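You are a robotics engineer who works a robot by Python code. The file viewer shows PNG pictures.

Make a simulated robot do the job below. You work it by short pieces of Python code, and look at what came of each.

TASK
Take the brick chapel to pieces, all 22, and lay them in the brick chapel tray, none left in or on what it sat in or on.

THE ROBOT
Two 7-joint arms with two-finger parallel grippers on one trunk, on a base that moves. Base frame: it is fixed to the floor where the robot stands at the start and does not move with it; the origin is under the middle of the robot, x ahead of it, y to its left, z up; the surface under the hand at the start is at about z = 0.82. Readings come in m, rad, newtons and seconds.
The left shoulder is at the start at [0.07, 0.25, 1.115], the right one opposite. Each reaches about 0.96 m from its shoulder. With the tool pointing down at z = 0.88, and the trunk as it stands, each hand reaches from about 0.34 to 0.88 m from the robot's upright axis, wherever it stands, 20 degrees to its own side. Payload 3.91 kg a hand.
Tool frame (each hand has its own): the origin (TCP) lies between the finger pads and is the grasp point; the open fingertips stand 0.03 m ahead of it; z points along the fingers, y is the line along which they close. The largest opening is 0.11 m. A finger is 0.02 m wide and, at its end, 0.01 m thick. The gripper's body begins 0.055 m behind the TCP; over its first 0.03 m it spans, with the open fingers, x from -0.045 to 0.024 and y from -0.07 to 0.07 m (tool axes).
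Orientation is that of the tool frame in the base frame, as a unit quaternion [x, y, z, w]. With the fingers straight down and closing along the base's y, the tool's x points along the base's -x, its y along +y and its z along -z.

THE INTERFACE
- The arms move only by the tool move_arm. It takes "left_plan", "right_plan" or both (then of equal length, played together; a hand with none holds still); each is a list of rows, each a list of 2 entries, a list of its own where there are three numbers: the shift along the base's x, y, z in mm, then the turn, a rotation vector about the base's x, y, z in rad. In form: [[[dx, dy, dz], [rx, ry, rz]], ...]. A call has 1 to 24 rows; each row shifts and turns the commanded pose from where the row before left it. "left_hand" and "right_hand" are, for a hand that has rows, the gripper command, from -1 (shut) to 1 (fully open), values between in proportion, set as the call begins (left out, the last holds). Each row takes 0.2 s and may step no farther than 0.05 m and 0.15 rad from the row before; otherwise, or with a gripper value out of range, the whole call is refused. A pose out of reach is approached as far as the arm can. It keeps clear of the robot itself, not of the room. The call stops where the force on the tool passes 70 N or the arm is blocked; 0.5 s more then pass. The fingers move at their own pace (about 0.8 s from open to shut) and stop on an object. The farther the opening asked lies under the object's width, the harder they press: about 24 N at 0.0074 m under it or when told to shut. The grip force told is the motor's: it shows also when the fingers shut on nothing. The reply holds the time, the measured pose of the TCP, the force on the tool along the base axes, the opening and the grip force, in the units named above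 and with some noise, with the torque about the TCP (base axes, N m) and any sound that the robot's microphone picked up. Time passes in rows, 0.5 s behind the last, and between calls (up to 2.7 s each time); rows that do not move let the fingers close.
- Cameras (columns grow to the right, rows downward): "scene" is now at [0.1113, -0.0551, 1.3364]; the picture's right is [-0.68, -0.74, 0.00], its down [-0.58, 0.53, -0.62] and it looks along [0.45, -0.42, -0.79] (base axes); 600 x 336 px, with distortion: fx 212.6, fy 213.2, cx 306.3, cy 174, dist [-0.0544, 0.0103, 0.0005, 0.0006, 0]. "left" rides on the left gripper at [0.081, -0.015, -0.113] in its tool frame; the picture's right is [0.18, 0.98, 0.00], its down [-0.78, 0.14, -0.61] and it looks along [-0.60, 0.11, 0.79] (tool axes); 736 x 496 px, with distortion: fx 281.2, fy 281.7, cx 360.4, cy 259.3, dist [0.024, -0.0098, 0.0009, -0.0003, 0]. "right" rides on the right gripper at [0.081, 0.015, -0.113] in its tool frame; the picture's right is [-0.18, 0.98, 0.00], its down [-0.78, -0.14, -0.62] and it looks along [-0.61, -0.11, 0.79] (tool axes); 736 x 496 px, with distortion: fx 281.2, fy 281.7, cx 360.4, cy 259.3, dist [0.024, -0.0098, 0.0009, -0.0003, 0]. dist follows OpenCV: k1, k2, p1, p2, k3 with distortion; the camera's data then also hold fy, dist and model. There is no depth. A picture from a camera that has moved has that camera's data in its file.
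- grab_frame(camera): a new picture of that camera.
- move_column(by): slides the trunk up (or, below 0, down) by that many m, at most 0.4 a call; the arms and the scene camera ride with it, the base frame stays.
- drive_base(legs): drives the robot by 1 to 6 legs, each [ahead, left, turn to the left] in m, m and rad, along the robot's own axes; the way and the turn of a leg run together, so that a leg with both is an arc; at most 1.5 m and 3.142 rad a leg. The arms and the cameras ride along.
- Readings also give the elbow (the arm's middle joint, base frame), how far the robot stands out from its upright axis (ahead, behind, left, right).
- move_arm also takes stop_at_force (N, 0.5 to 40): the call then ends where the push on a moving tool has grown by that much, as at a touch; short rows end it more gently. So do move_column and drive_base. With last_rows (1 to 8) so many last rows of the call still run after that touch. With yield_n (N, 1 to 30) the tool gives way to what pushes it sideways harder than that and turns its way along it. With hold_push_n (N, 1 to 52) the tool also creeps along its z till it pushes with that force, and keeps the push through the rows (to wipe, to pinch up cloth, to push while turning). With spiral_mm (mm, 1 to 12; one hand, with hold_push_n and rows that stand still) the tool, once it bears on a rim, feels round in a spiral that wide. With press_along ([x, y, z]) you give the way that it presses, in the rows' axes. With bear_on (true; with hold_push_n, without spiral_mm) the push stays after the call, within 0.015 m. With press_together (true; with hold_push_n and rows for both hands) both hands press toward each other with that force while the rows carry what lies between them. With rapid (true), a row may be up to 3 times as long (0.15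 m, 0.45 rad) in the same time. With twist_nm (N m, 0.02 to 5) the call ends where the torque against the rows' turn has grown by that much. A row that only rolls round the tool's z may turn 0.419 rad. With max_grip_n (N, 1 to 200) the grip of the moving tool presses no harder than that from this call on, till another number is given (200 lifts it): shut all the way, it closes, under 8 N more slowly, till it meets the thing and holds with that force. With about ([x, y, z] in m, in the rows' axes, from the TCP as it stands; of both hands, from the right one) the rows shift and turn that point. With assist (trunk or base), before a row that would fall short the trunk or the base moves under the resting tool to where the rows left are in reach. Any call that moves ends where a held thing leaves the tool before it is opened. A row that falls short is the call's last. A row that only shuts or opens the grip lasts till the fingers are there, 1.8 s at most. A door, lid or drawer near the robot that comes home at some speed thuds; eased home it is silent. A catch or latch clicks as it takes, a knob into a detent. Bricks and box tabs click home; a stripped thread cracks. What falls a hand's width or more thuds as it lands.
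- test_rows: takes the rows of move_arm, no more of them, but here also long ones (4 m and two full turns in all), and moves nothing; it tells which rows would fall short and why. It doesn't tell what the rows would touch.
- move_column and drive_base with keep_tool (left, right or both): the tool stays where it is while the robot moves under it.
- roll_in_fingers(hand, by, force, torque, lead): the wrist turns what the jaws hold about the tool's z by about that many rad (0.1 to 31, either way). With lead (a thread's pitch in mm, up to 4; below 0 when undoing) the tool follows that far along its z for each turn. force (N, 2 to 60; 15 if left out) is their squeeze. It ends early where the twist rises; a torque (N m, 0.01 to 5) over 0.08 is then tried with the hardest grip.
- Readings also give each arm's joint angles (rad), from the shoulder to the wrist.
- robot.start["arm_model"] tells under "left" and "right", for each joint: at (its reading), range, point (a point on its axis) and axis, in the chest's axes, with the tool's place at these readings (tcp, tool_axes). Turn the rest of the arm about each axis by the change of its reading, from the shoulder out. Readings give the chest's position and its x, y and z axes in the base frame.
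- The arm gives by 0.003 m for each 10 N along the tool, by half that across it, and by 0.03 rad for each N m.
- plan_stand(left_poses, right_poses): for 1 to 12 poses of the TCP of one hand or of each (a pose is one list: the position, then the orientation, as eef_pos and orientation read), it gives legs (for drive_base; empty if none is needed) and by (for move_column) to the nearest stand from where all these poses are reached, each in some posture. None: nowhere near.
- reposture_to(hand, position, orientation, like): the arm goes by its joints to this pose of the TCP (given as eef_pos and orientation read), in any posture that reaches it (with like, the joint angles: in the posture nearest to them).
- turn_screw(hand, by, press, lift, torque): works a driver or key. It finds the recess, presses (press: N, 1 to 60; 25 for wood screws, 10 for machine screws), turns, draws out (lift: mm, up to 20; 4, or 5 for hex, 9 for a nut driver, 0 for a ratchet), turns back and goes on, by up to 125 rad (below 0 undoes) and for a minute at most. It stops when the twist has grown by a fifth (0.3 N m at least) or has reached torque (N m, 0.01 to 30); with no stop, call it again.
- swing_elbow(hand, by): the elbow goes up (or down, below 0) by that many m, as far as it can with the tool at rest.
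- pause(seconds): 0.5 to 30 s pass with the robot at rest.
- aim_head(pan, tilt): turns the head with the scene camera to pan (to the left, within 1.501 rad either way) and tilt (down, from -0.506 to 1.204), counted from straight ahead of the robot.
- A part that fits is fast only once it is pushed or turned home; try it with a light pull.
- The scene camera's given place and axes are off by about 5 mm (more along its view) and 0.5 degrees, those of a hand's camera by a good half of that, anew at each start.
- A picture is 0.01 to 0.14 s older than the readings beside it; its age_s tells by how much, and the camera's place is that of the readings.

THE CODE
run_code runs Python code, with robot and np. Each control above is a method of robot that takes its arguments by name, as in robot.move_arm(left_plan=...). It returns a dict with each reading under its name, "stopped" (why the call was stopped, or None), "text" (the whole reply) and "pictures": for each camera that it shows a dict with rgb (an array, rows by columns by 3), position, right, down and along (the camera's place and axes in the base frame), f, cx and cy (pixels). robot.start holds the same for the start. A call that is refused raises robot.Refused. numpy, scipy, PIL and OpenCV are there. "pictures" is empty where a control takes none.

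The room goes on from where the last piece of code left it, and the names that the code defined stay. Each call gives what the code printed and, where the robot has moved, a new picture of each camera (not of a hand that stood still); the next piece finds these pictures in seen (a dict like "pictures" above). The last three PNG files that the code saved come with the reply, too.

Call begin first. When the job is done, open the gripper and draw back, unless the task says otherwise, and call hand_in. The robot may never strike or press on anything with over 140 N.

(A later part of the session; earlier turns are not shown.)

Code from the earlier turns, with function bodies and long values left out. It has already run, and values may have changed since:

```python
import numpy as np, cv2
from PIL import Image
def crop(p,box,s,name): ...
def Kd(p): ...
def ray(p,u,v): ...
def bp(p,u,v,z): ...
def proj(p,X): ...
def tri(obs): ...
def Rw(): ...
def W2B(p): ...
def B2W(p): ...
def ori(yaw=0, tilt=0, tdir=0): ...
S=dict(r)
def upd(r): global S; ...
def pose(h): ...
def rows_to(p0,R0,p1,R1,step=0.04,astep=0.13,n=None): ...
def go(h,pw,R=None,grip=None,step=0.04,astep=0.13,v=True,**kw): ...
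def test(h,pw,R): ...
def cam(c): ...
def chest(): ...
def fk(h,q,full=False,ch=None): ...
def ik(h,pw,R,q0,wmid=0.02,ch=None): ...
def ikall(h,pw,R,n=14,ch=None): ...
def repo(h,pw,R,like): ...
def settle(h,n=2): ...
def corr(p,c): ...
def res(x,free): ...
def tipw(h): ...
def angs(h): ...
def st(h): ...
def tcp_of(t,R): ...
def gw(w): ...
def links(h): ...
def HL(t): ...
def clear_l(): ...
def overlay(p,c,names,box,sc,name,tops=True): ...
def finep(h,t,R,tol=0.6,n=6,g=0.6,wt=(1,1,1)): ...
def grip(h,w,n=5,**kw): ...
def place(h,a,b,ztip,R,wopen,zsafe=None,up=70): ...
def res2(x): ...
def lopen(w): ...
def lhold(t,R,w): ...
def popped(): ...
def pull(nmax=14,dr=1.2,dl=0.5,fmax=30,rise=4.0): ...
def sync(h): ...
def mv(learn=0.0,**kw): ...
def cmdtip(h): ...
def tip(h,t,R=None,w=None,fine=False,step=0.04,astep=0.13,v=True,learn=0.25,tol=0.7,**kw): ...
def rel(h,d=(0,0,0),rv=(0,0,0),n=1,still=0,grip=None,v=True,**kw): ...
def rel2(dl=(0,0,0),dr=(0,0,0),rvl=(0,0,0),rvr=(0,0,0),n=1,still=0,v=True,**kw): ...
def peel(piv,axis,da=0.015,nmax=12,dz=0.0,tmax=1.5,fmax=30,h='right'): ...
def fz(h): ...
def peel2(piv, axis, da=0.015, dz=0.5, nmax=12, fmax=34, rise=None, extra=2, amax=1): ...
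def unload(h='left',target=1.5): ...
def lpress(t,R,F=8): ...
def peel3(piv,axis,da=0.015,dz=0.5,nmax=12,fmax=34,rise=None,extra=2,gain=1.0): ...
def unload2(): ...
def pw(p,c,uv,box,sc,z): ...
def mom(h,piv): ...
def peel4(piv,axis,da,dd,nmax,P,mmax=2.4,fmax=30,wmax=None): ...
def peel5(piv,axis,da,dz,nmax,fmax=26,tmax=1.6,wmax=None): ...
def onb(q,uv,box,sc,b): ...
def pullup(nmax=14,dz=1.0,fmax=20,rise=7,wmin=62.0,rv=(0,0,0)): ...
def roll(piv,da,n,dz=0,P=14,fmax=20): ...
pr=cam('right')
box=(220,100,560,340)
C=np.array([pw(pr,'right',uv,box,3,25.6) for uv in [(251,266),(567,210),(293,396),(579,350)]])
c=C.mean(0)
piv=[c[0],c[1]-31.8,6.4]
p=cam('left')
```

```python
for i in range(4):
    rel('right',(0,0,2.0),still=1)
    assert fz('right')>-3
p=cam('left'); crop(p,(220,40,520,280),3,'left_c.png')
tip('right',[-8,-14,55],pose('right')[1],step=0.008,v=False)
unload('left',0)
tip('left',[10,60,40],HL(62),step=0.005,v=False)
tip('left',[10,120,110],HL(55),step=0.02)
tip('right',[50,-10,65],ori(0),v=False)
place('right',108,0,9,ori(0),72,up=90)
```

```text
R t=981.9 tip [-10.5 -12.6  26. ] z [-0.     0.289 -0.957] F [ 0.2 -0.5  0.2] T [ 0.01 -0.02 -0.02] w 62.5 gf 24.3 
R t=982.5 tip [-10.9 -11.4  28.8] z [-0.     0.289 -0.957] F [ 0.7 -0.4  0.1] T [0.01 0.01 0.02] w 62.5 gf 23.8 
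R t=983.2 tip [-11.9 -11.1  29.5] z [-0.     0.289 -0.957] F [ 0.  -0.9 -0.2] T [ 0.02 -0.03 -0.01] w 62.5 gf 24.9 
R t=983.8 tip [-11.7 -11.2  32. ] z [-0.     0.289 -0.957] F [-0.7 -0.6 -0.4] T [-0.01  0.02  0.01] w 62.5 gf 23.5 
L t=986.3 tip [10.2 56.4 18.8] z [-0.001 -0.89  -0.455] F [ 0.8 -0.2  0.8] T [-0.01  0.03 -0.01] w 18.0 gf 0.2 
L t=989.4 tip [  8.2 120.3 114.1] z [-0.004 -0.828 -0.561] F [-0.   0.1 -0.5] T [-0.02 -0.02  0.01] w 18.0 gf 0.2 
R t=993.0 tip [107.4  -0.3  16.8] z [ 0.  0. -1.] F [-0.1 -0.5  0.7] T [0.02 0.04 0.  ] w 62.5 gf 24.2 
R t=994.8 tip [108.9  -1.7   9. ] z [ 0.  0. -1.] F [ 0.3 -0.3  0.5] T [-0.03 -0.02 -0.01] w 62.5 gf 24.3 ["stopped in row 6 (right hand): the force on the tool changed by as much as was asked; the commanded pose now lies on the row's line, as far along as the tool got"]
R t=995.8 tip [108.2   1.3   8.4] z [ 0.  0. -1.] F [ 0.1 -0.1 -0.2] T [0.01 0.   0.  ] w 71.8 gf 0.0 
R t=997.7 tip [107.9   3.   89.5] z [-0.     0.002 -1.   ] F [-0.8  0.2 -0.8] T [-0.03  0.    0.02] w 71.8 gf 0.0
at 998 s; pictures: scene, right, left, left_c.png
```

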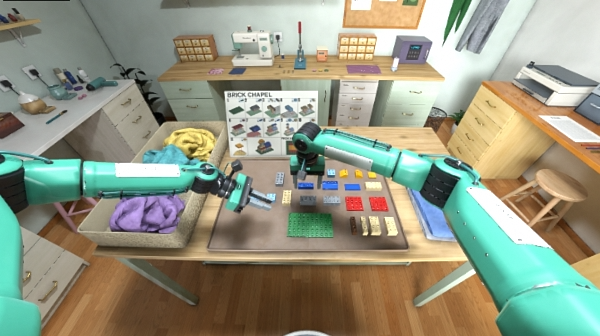

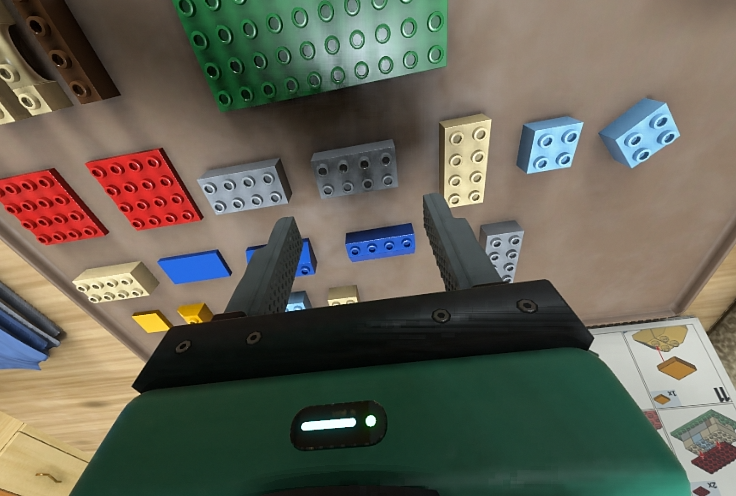

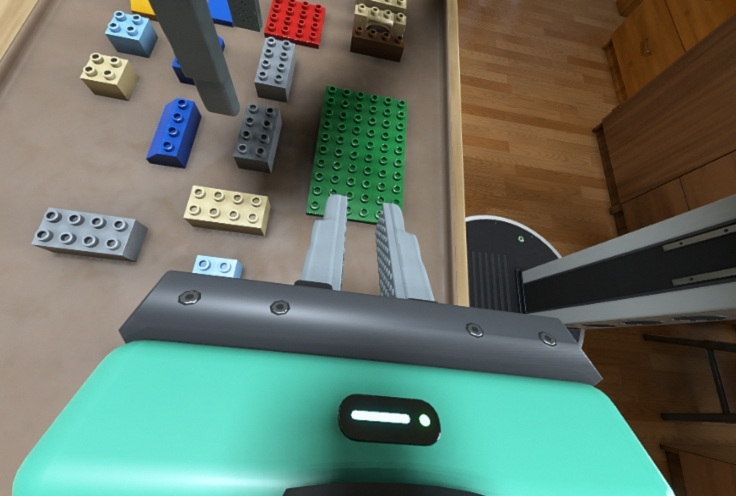

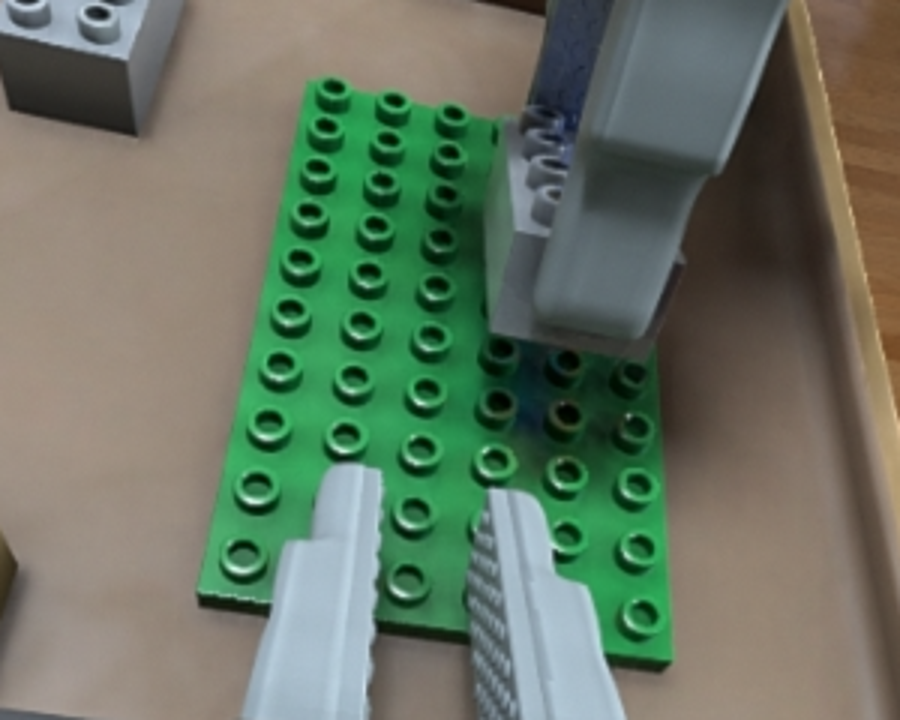

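```python
tip('left',[0,230,250],HL(40),w=110,step=0.03); clear_l()
tip('right',[150,-200,170],ori(0),w=110,step=0.03)
p=cam('right'); Image.fromarray(np.rot90(p['rgb'][:340],2)).resize((1472,680),Image.BICUBIC).save('ov1.png')
tip('right',[260,-170,150],ori(0),step=0.03)
p=cam('right'); Image.fromarray(np.rot90(p['rgb'][:340],2)).resize((1472,680),Image.BICUBIC).save('ov2.png')
tip('right',[200,20,200],ori(0),step=0.03)
p=cam('right'); Image.fromarray(np.rot90(p['rgb'][:340],2)).resize((1472,680),Image.BICUBIC).save('ov3.png')
```

```text
L t=1000.0 tip [ -0.8 228.1 253.4] z [-0.003 -0.653 -0.758] F [-0.1 -0.7  1.1] T [0.03 0.01 0.01] w 109.4 gf 0.1 
  left elbow [-285.  595.  519.] wrist [ -3. 375. 421.] forearm at b=410 [-48. 410. 437.] q [2.025, 1.075, -2.199, 1.901, -0.763, 0.902, -1.175]
R t=1002.2 tip [ 148.  -198.7  168.5] z [-0.     0.002 -1.   ] F [-0.4  0.1 -0.6] T [-0.03  0.    0.  ] w 109.7 gf 0.1 
R t=1003.4 tip [ 260.8 -168.3  148.5] z [-0.002 -0.002 -1.   ] F [ 0.2  0.3 -0.5] T [ 0.   -0.02  0.02] w 109.7 gf 0.1 
R t=1005.2 tip [199.6  21.8 199.7] z [ 0.002  0.    -1.   ] F [0.2 0.7 0.2] T [ 0.01  0.02 -0.04] w 109.7 gf 0.1
at 1005 s; pictures: scene, right, left, ov1.png, ov2.png, ov3.png
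```

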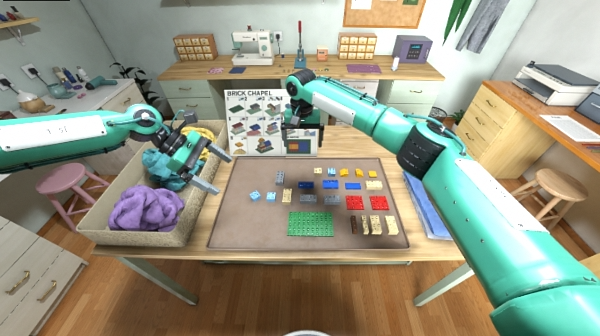

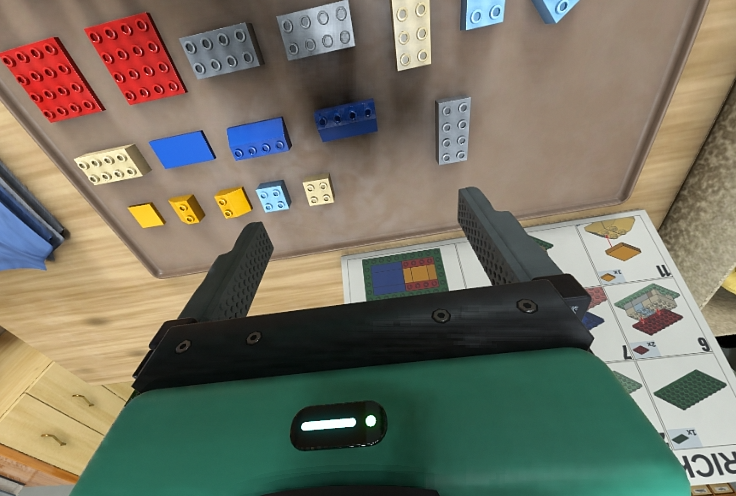

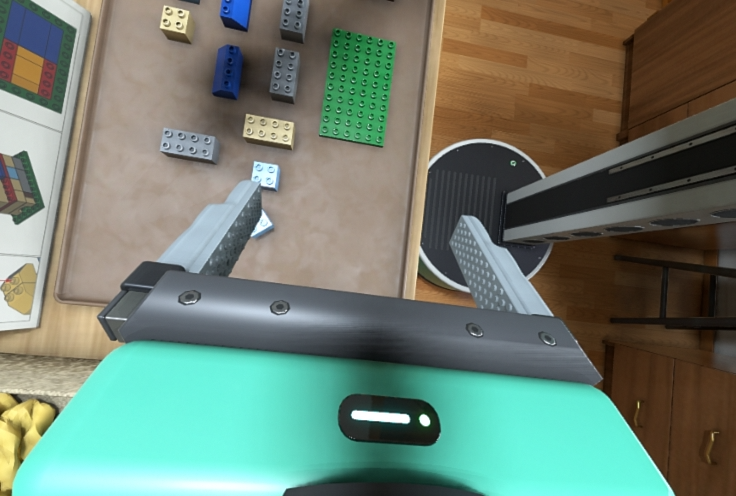

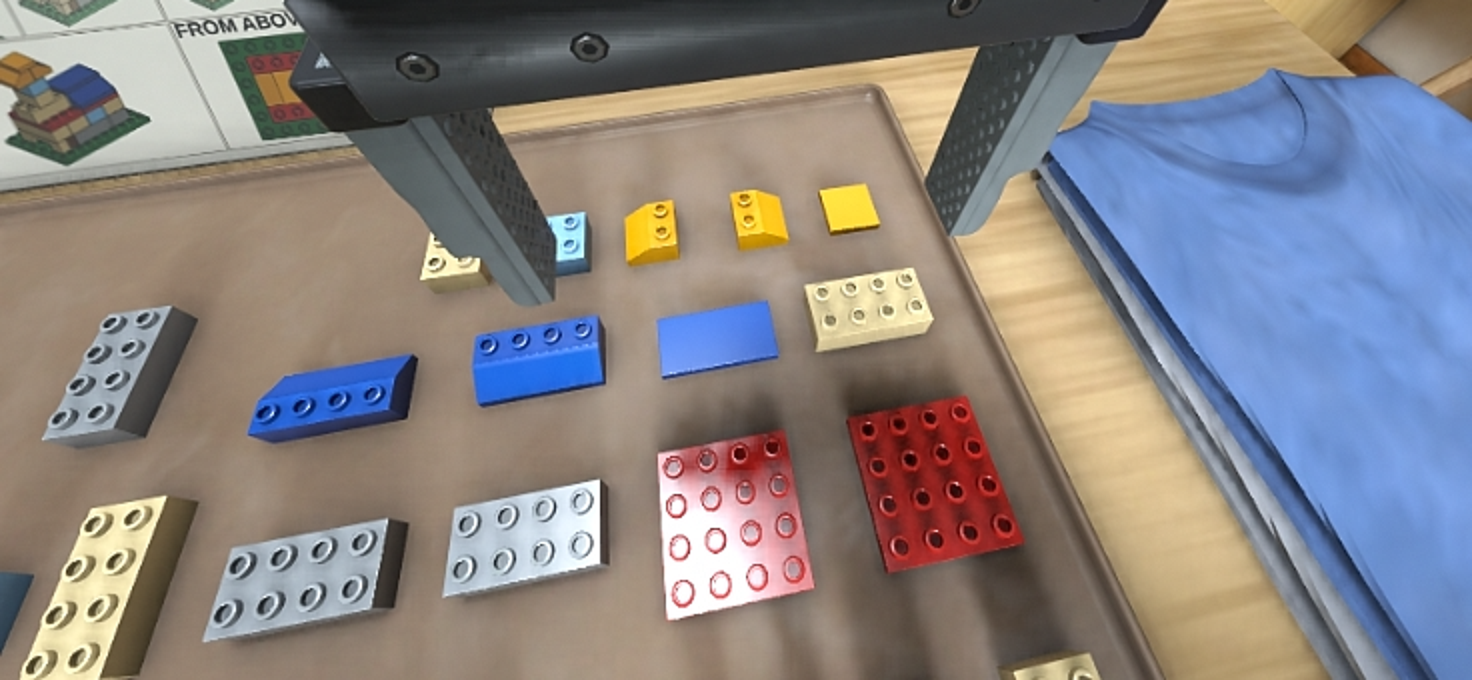

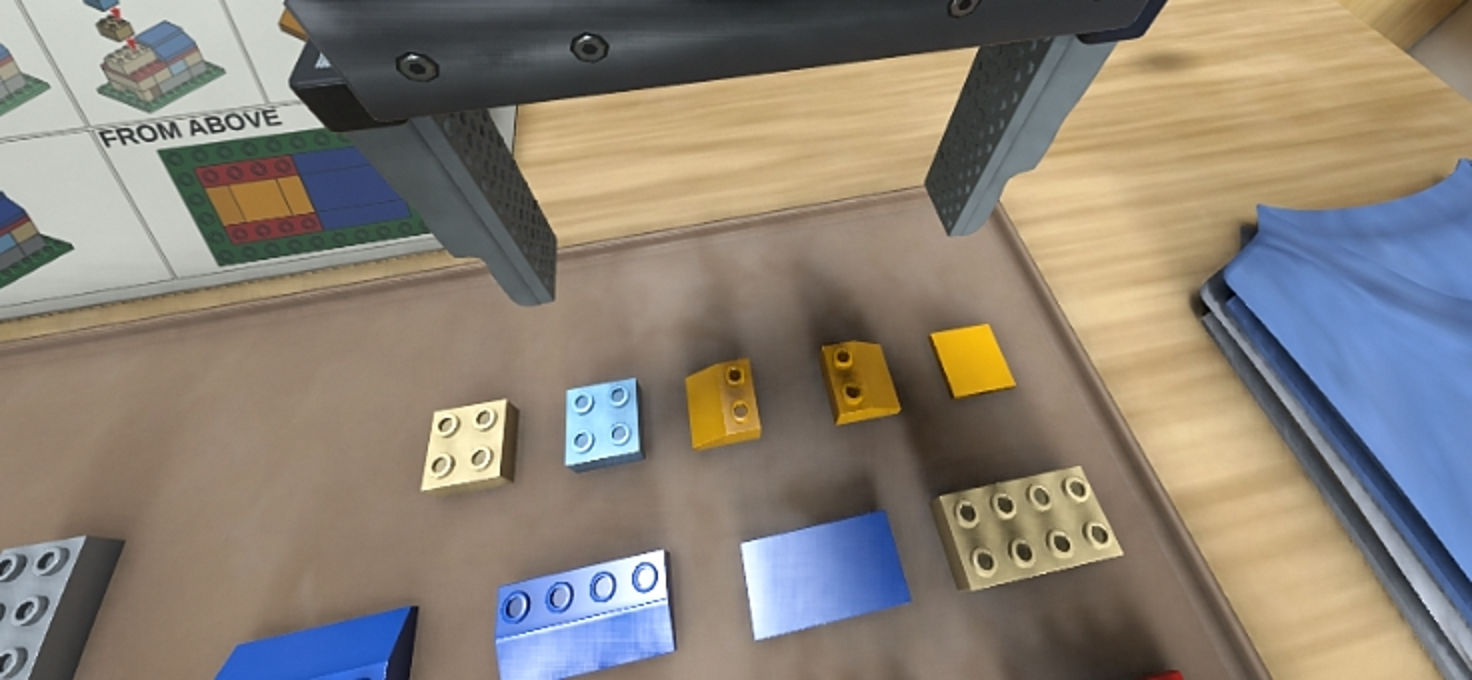

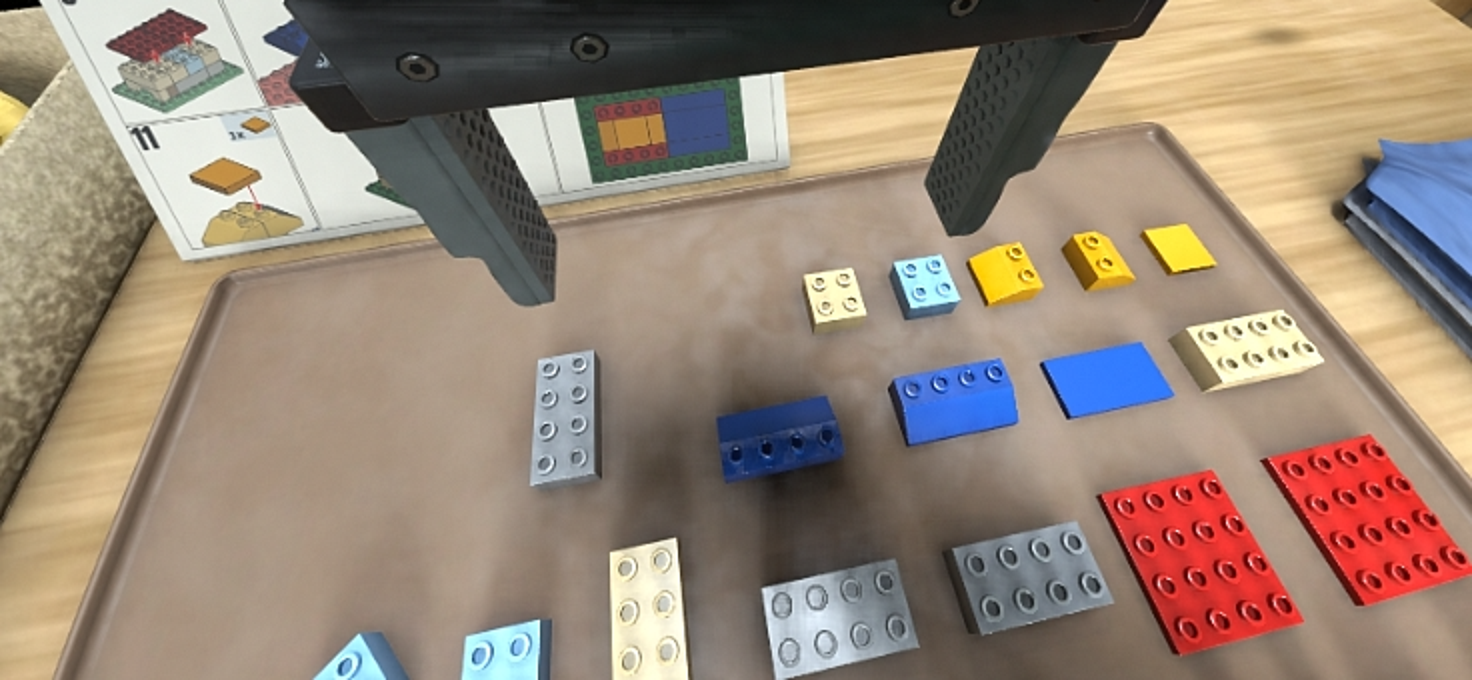

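```python
tip('right',[30,-190,170],ori(0),step=0.03)
p=cam('right'); Image.fromarray(np.rot90(p['rgb'][:340],2)).resize((1472,680),Image.BICUBIC).save('ov1.png')
tip('right',[0,-330,280],ori(45),step=0.03)
robot.pause(seconds=2)
p=cam('scene'); crop(p,(170,120,450,270),5,'ov2.png')
```

```text
R t=1007.8 tip [  28.6 -190.3  170.7] z [ 0.002  0.    -1.   ] F [ 0.2  1.1 -0.4] T [ 0.02  0.02 -0.01] w 109.7 gf 0.1 
R t=1010.2 tip [   0.  -331.8  280. ] z [-0.001  0.002 -1.   ] F [ 0.3  0.1 -0.6] T [-0.03  0.04  0.  ] w 109.7 gf 0.1
at 1012 s; pictures: scene, right, ov1.png, ov2.png
```

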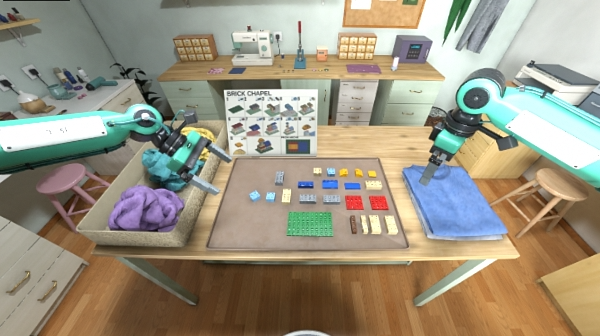

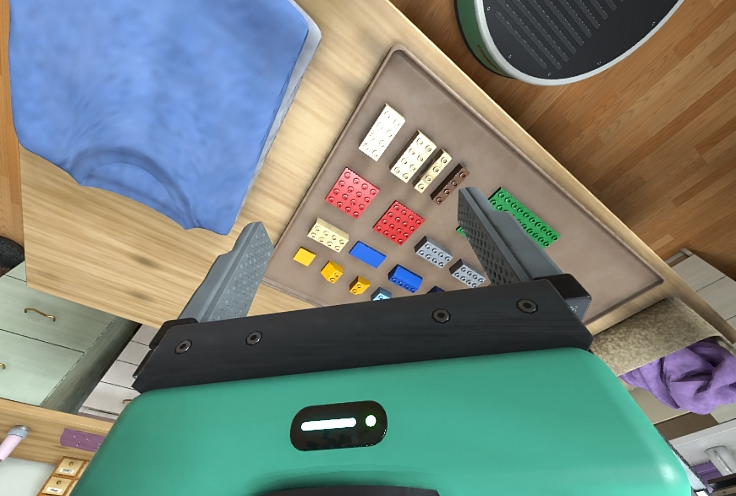

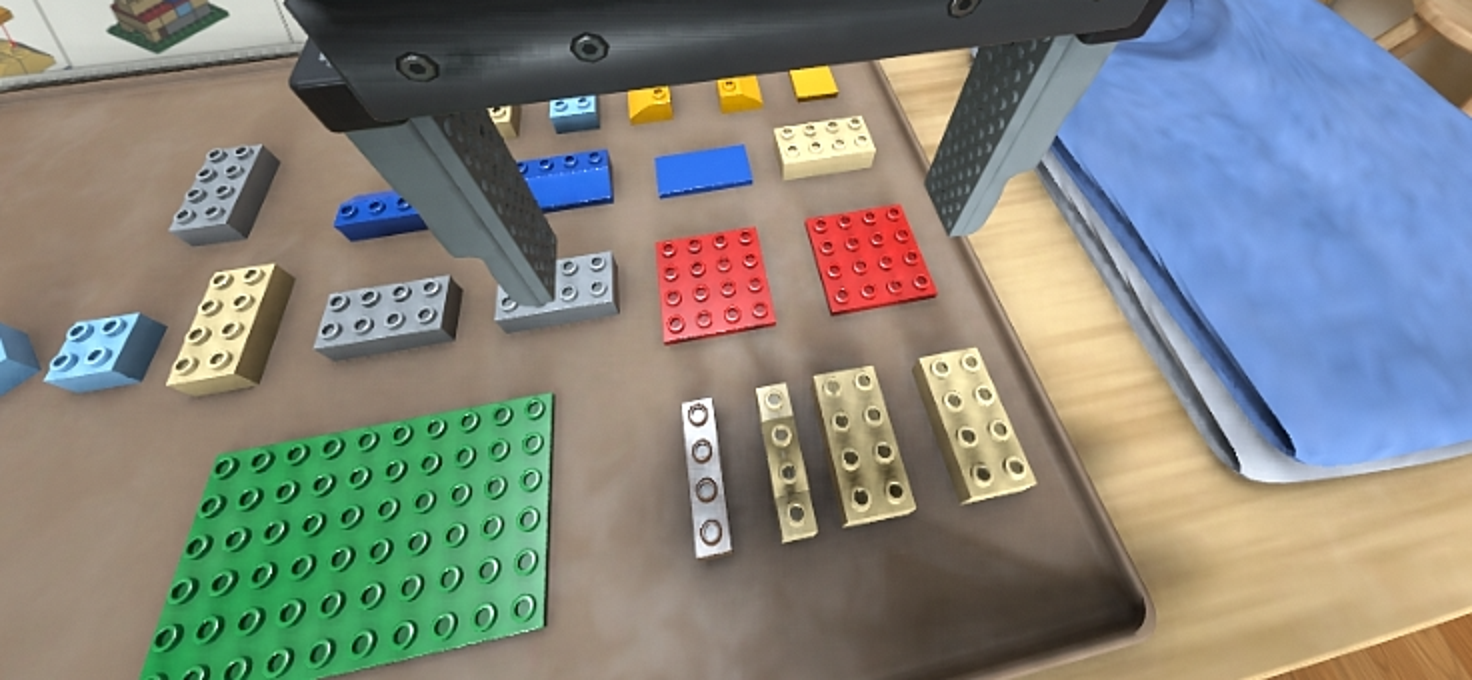

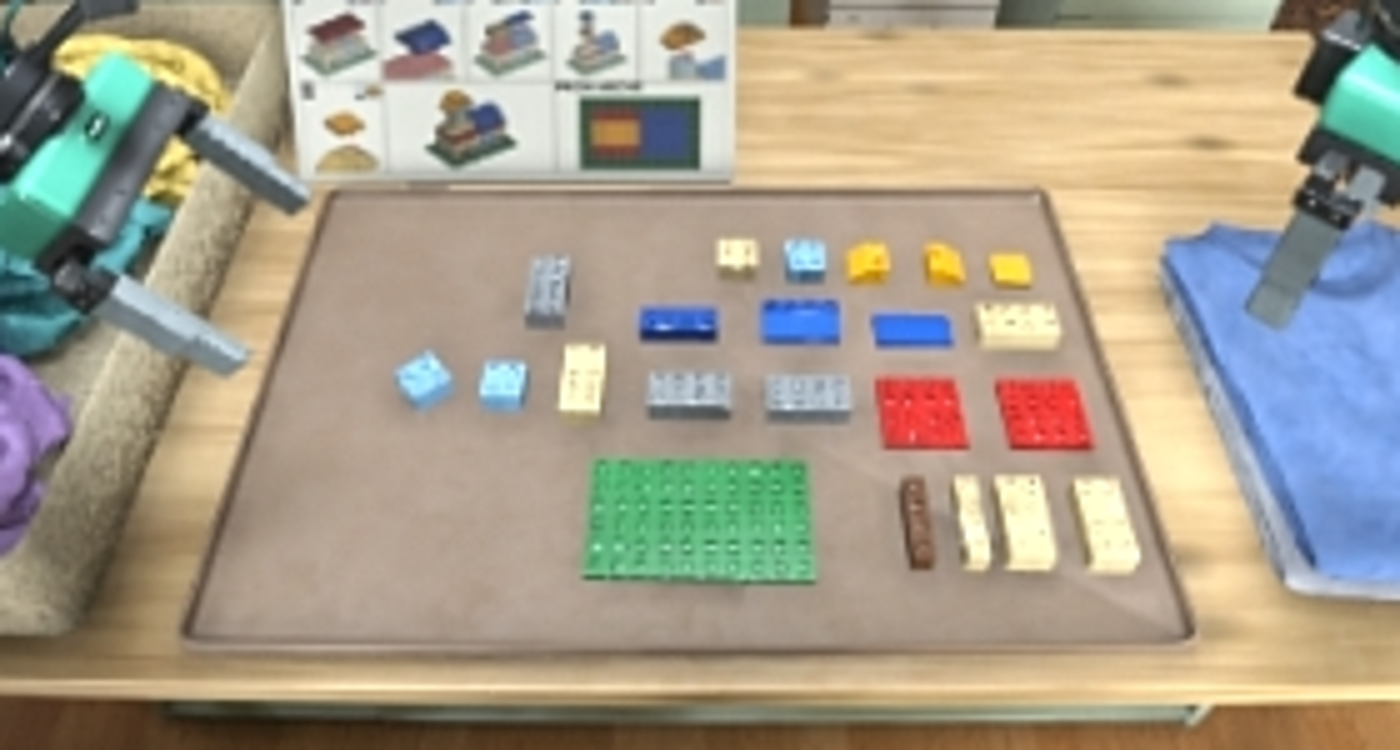

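Request:
hand_in()

```text
Handed in.
```

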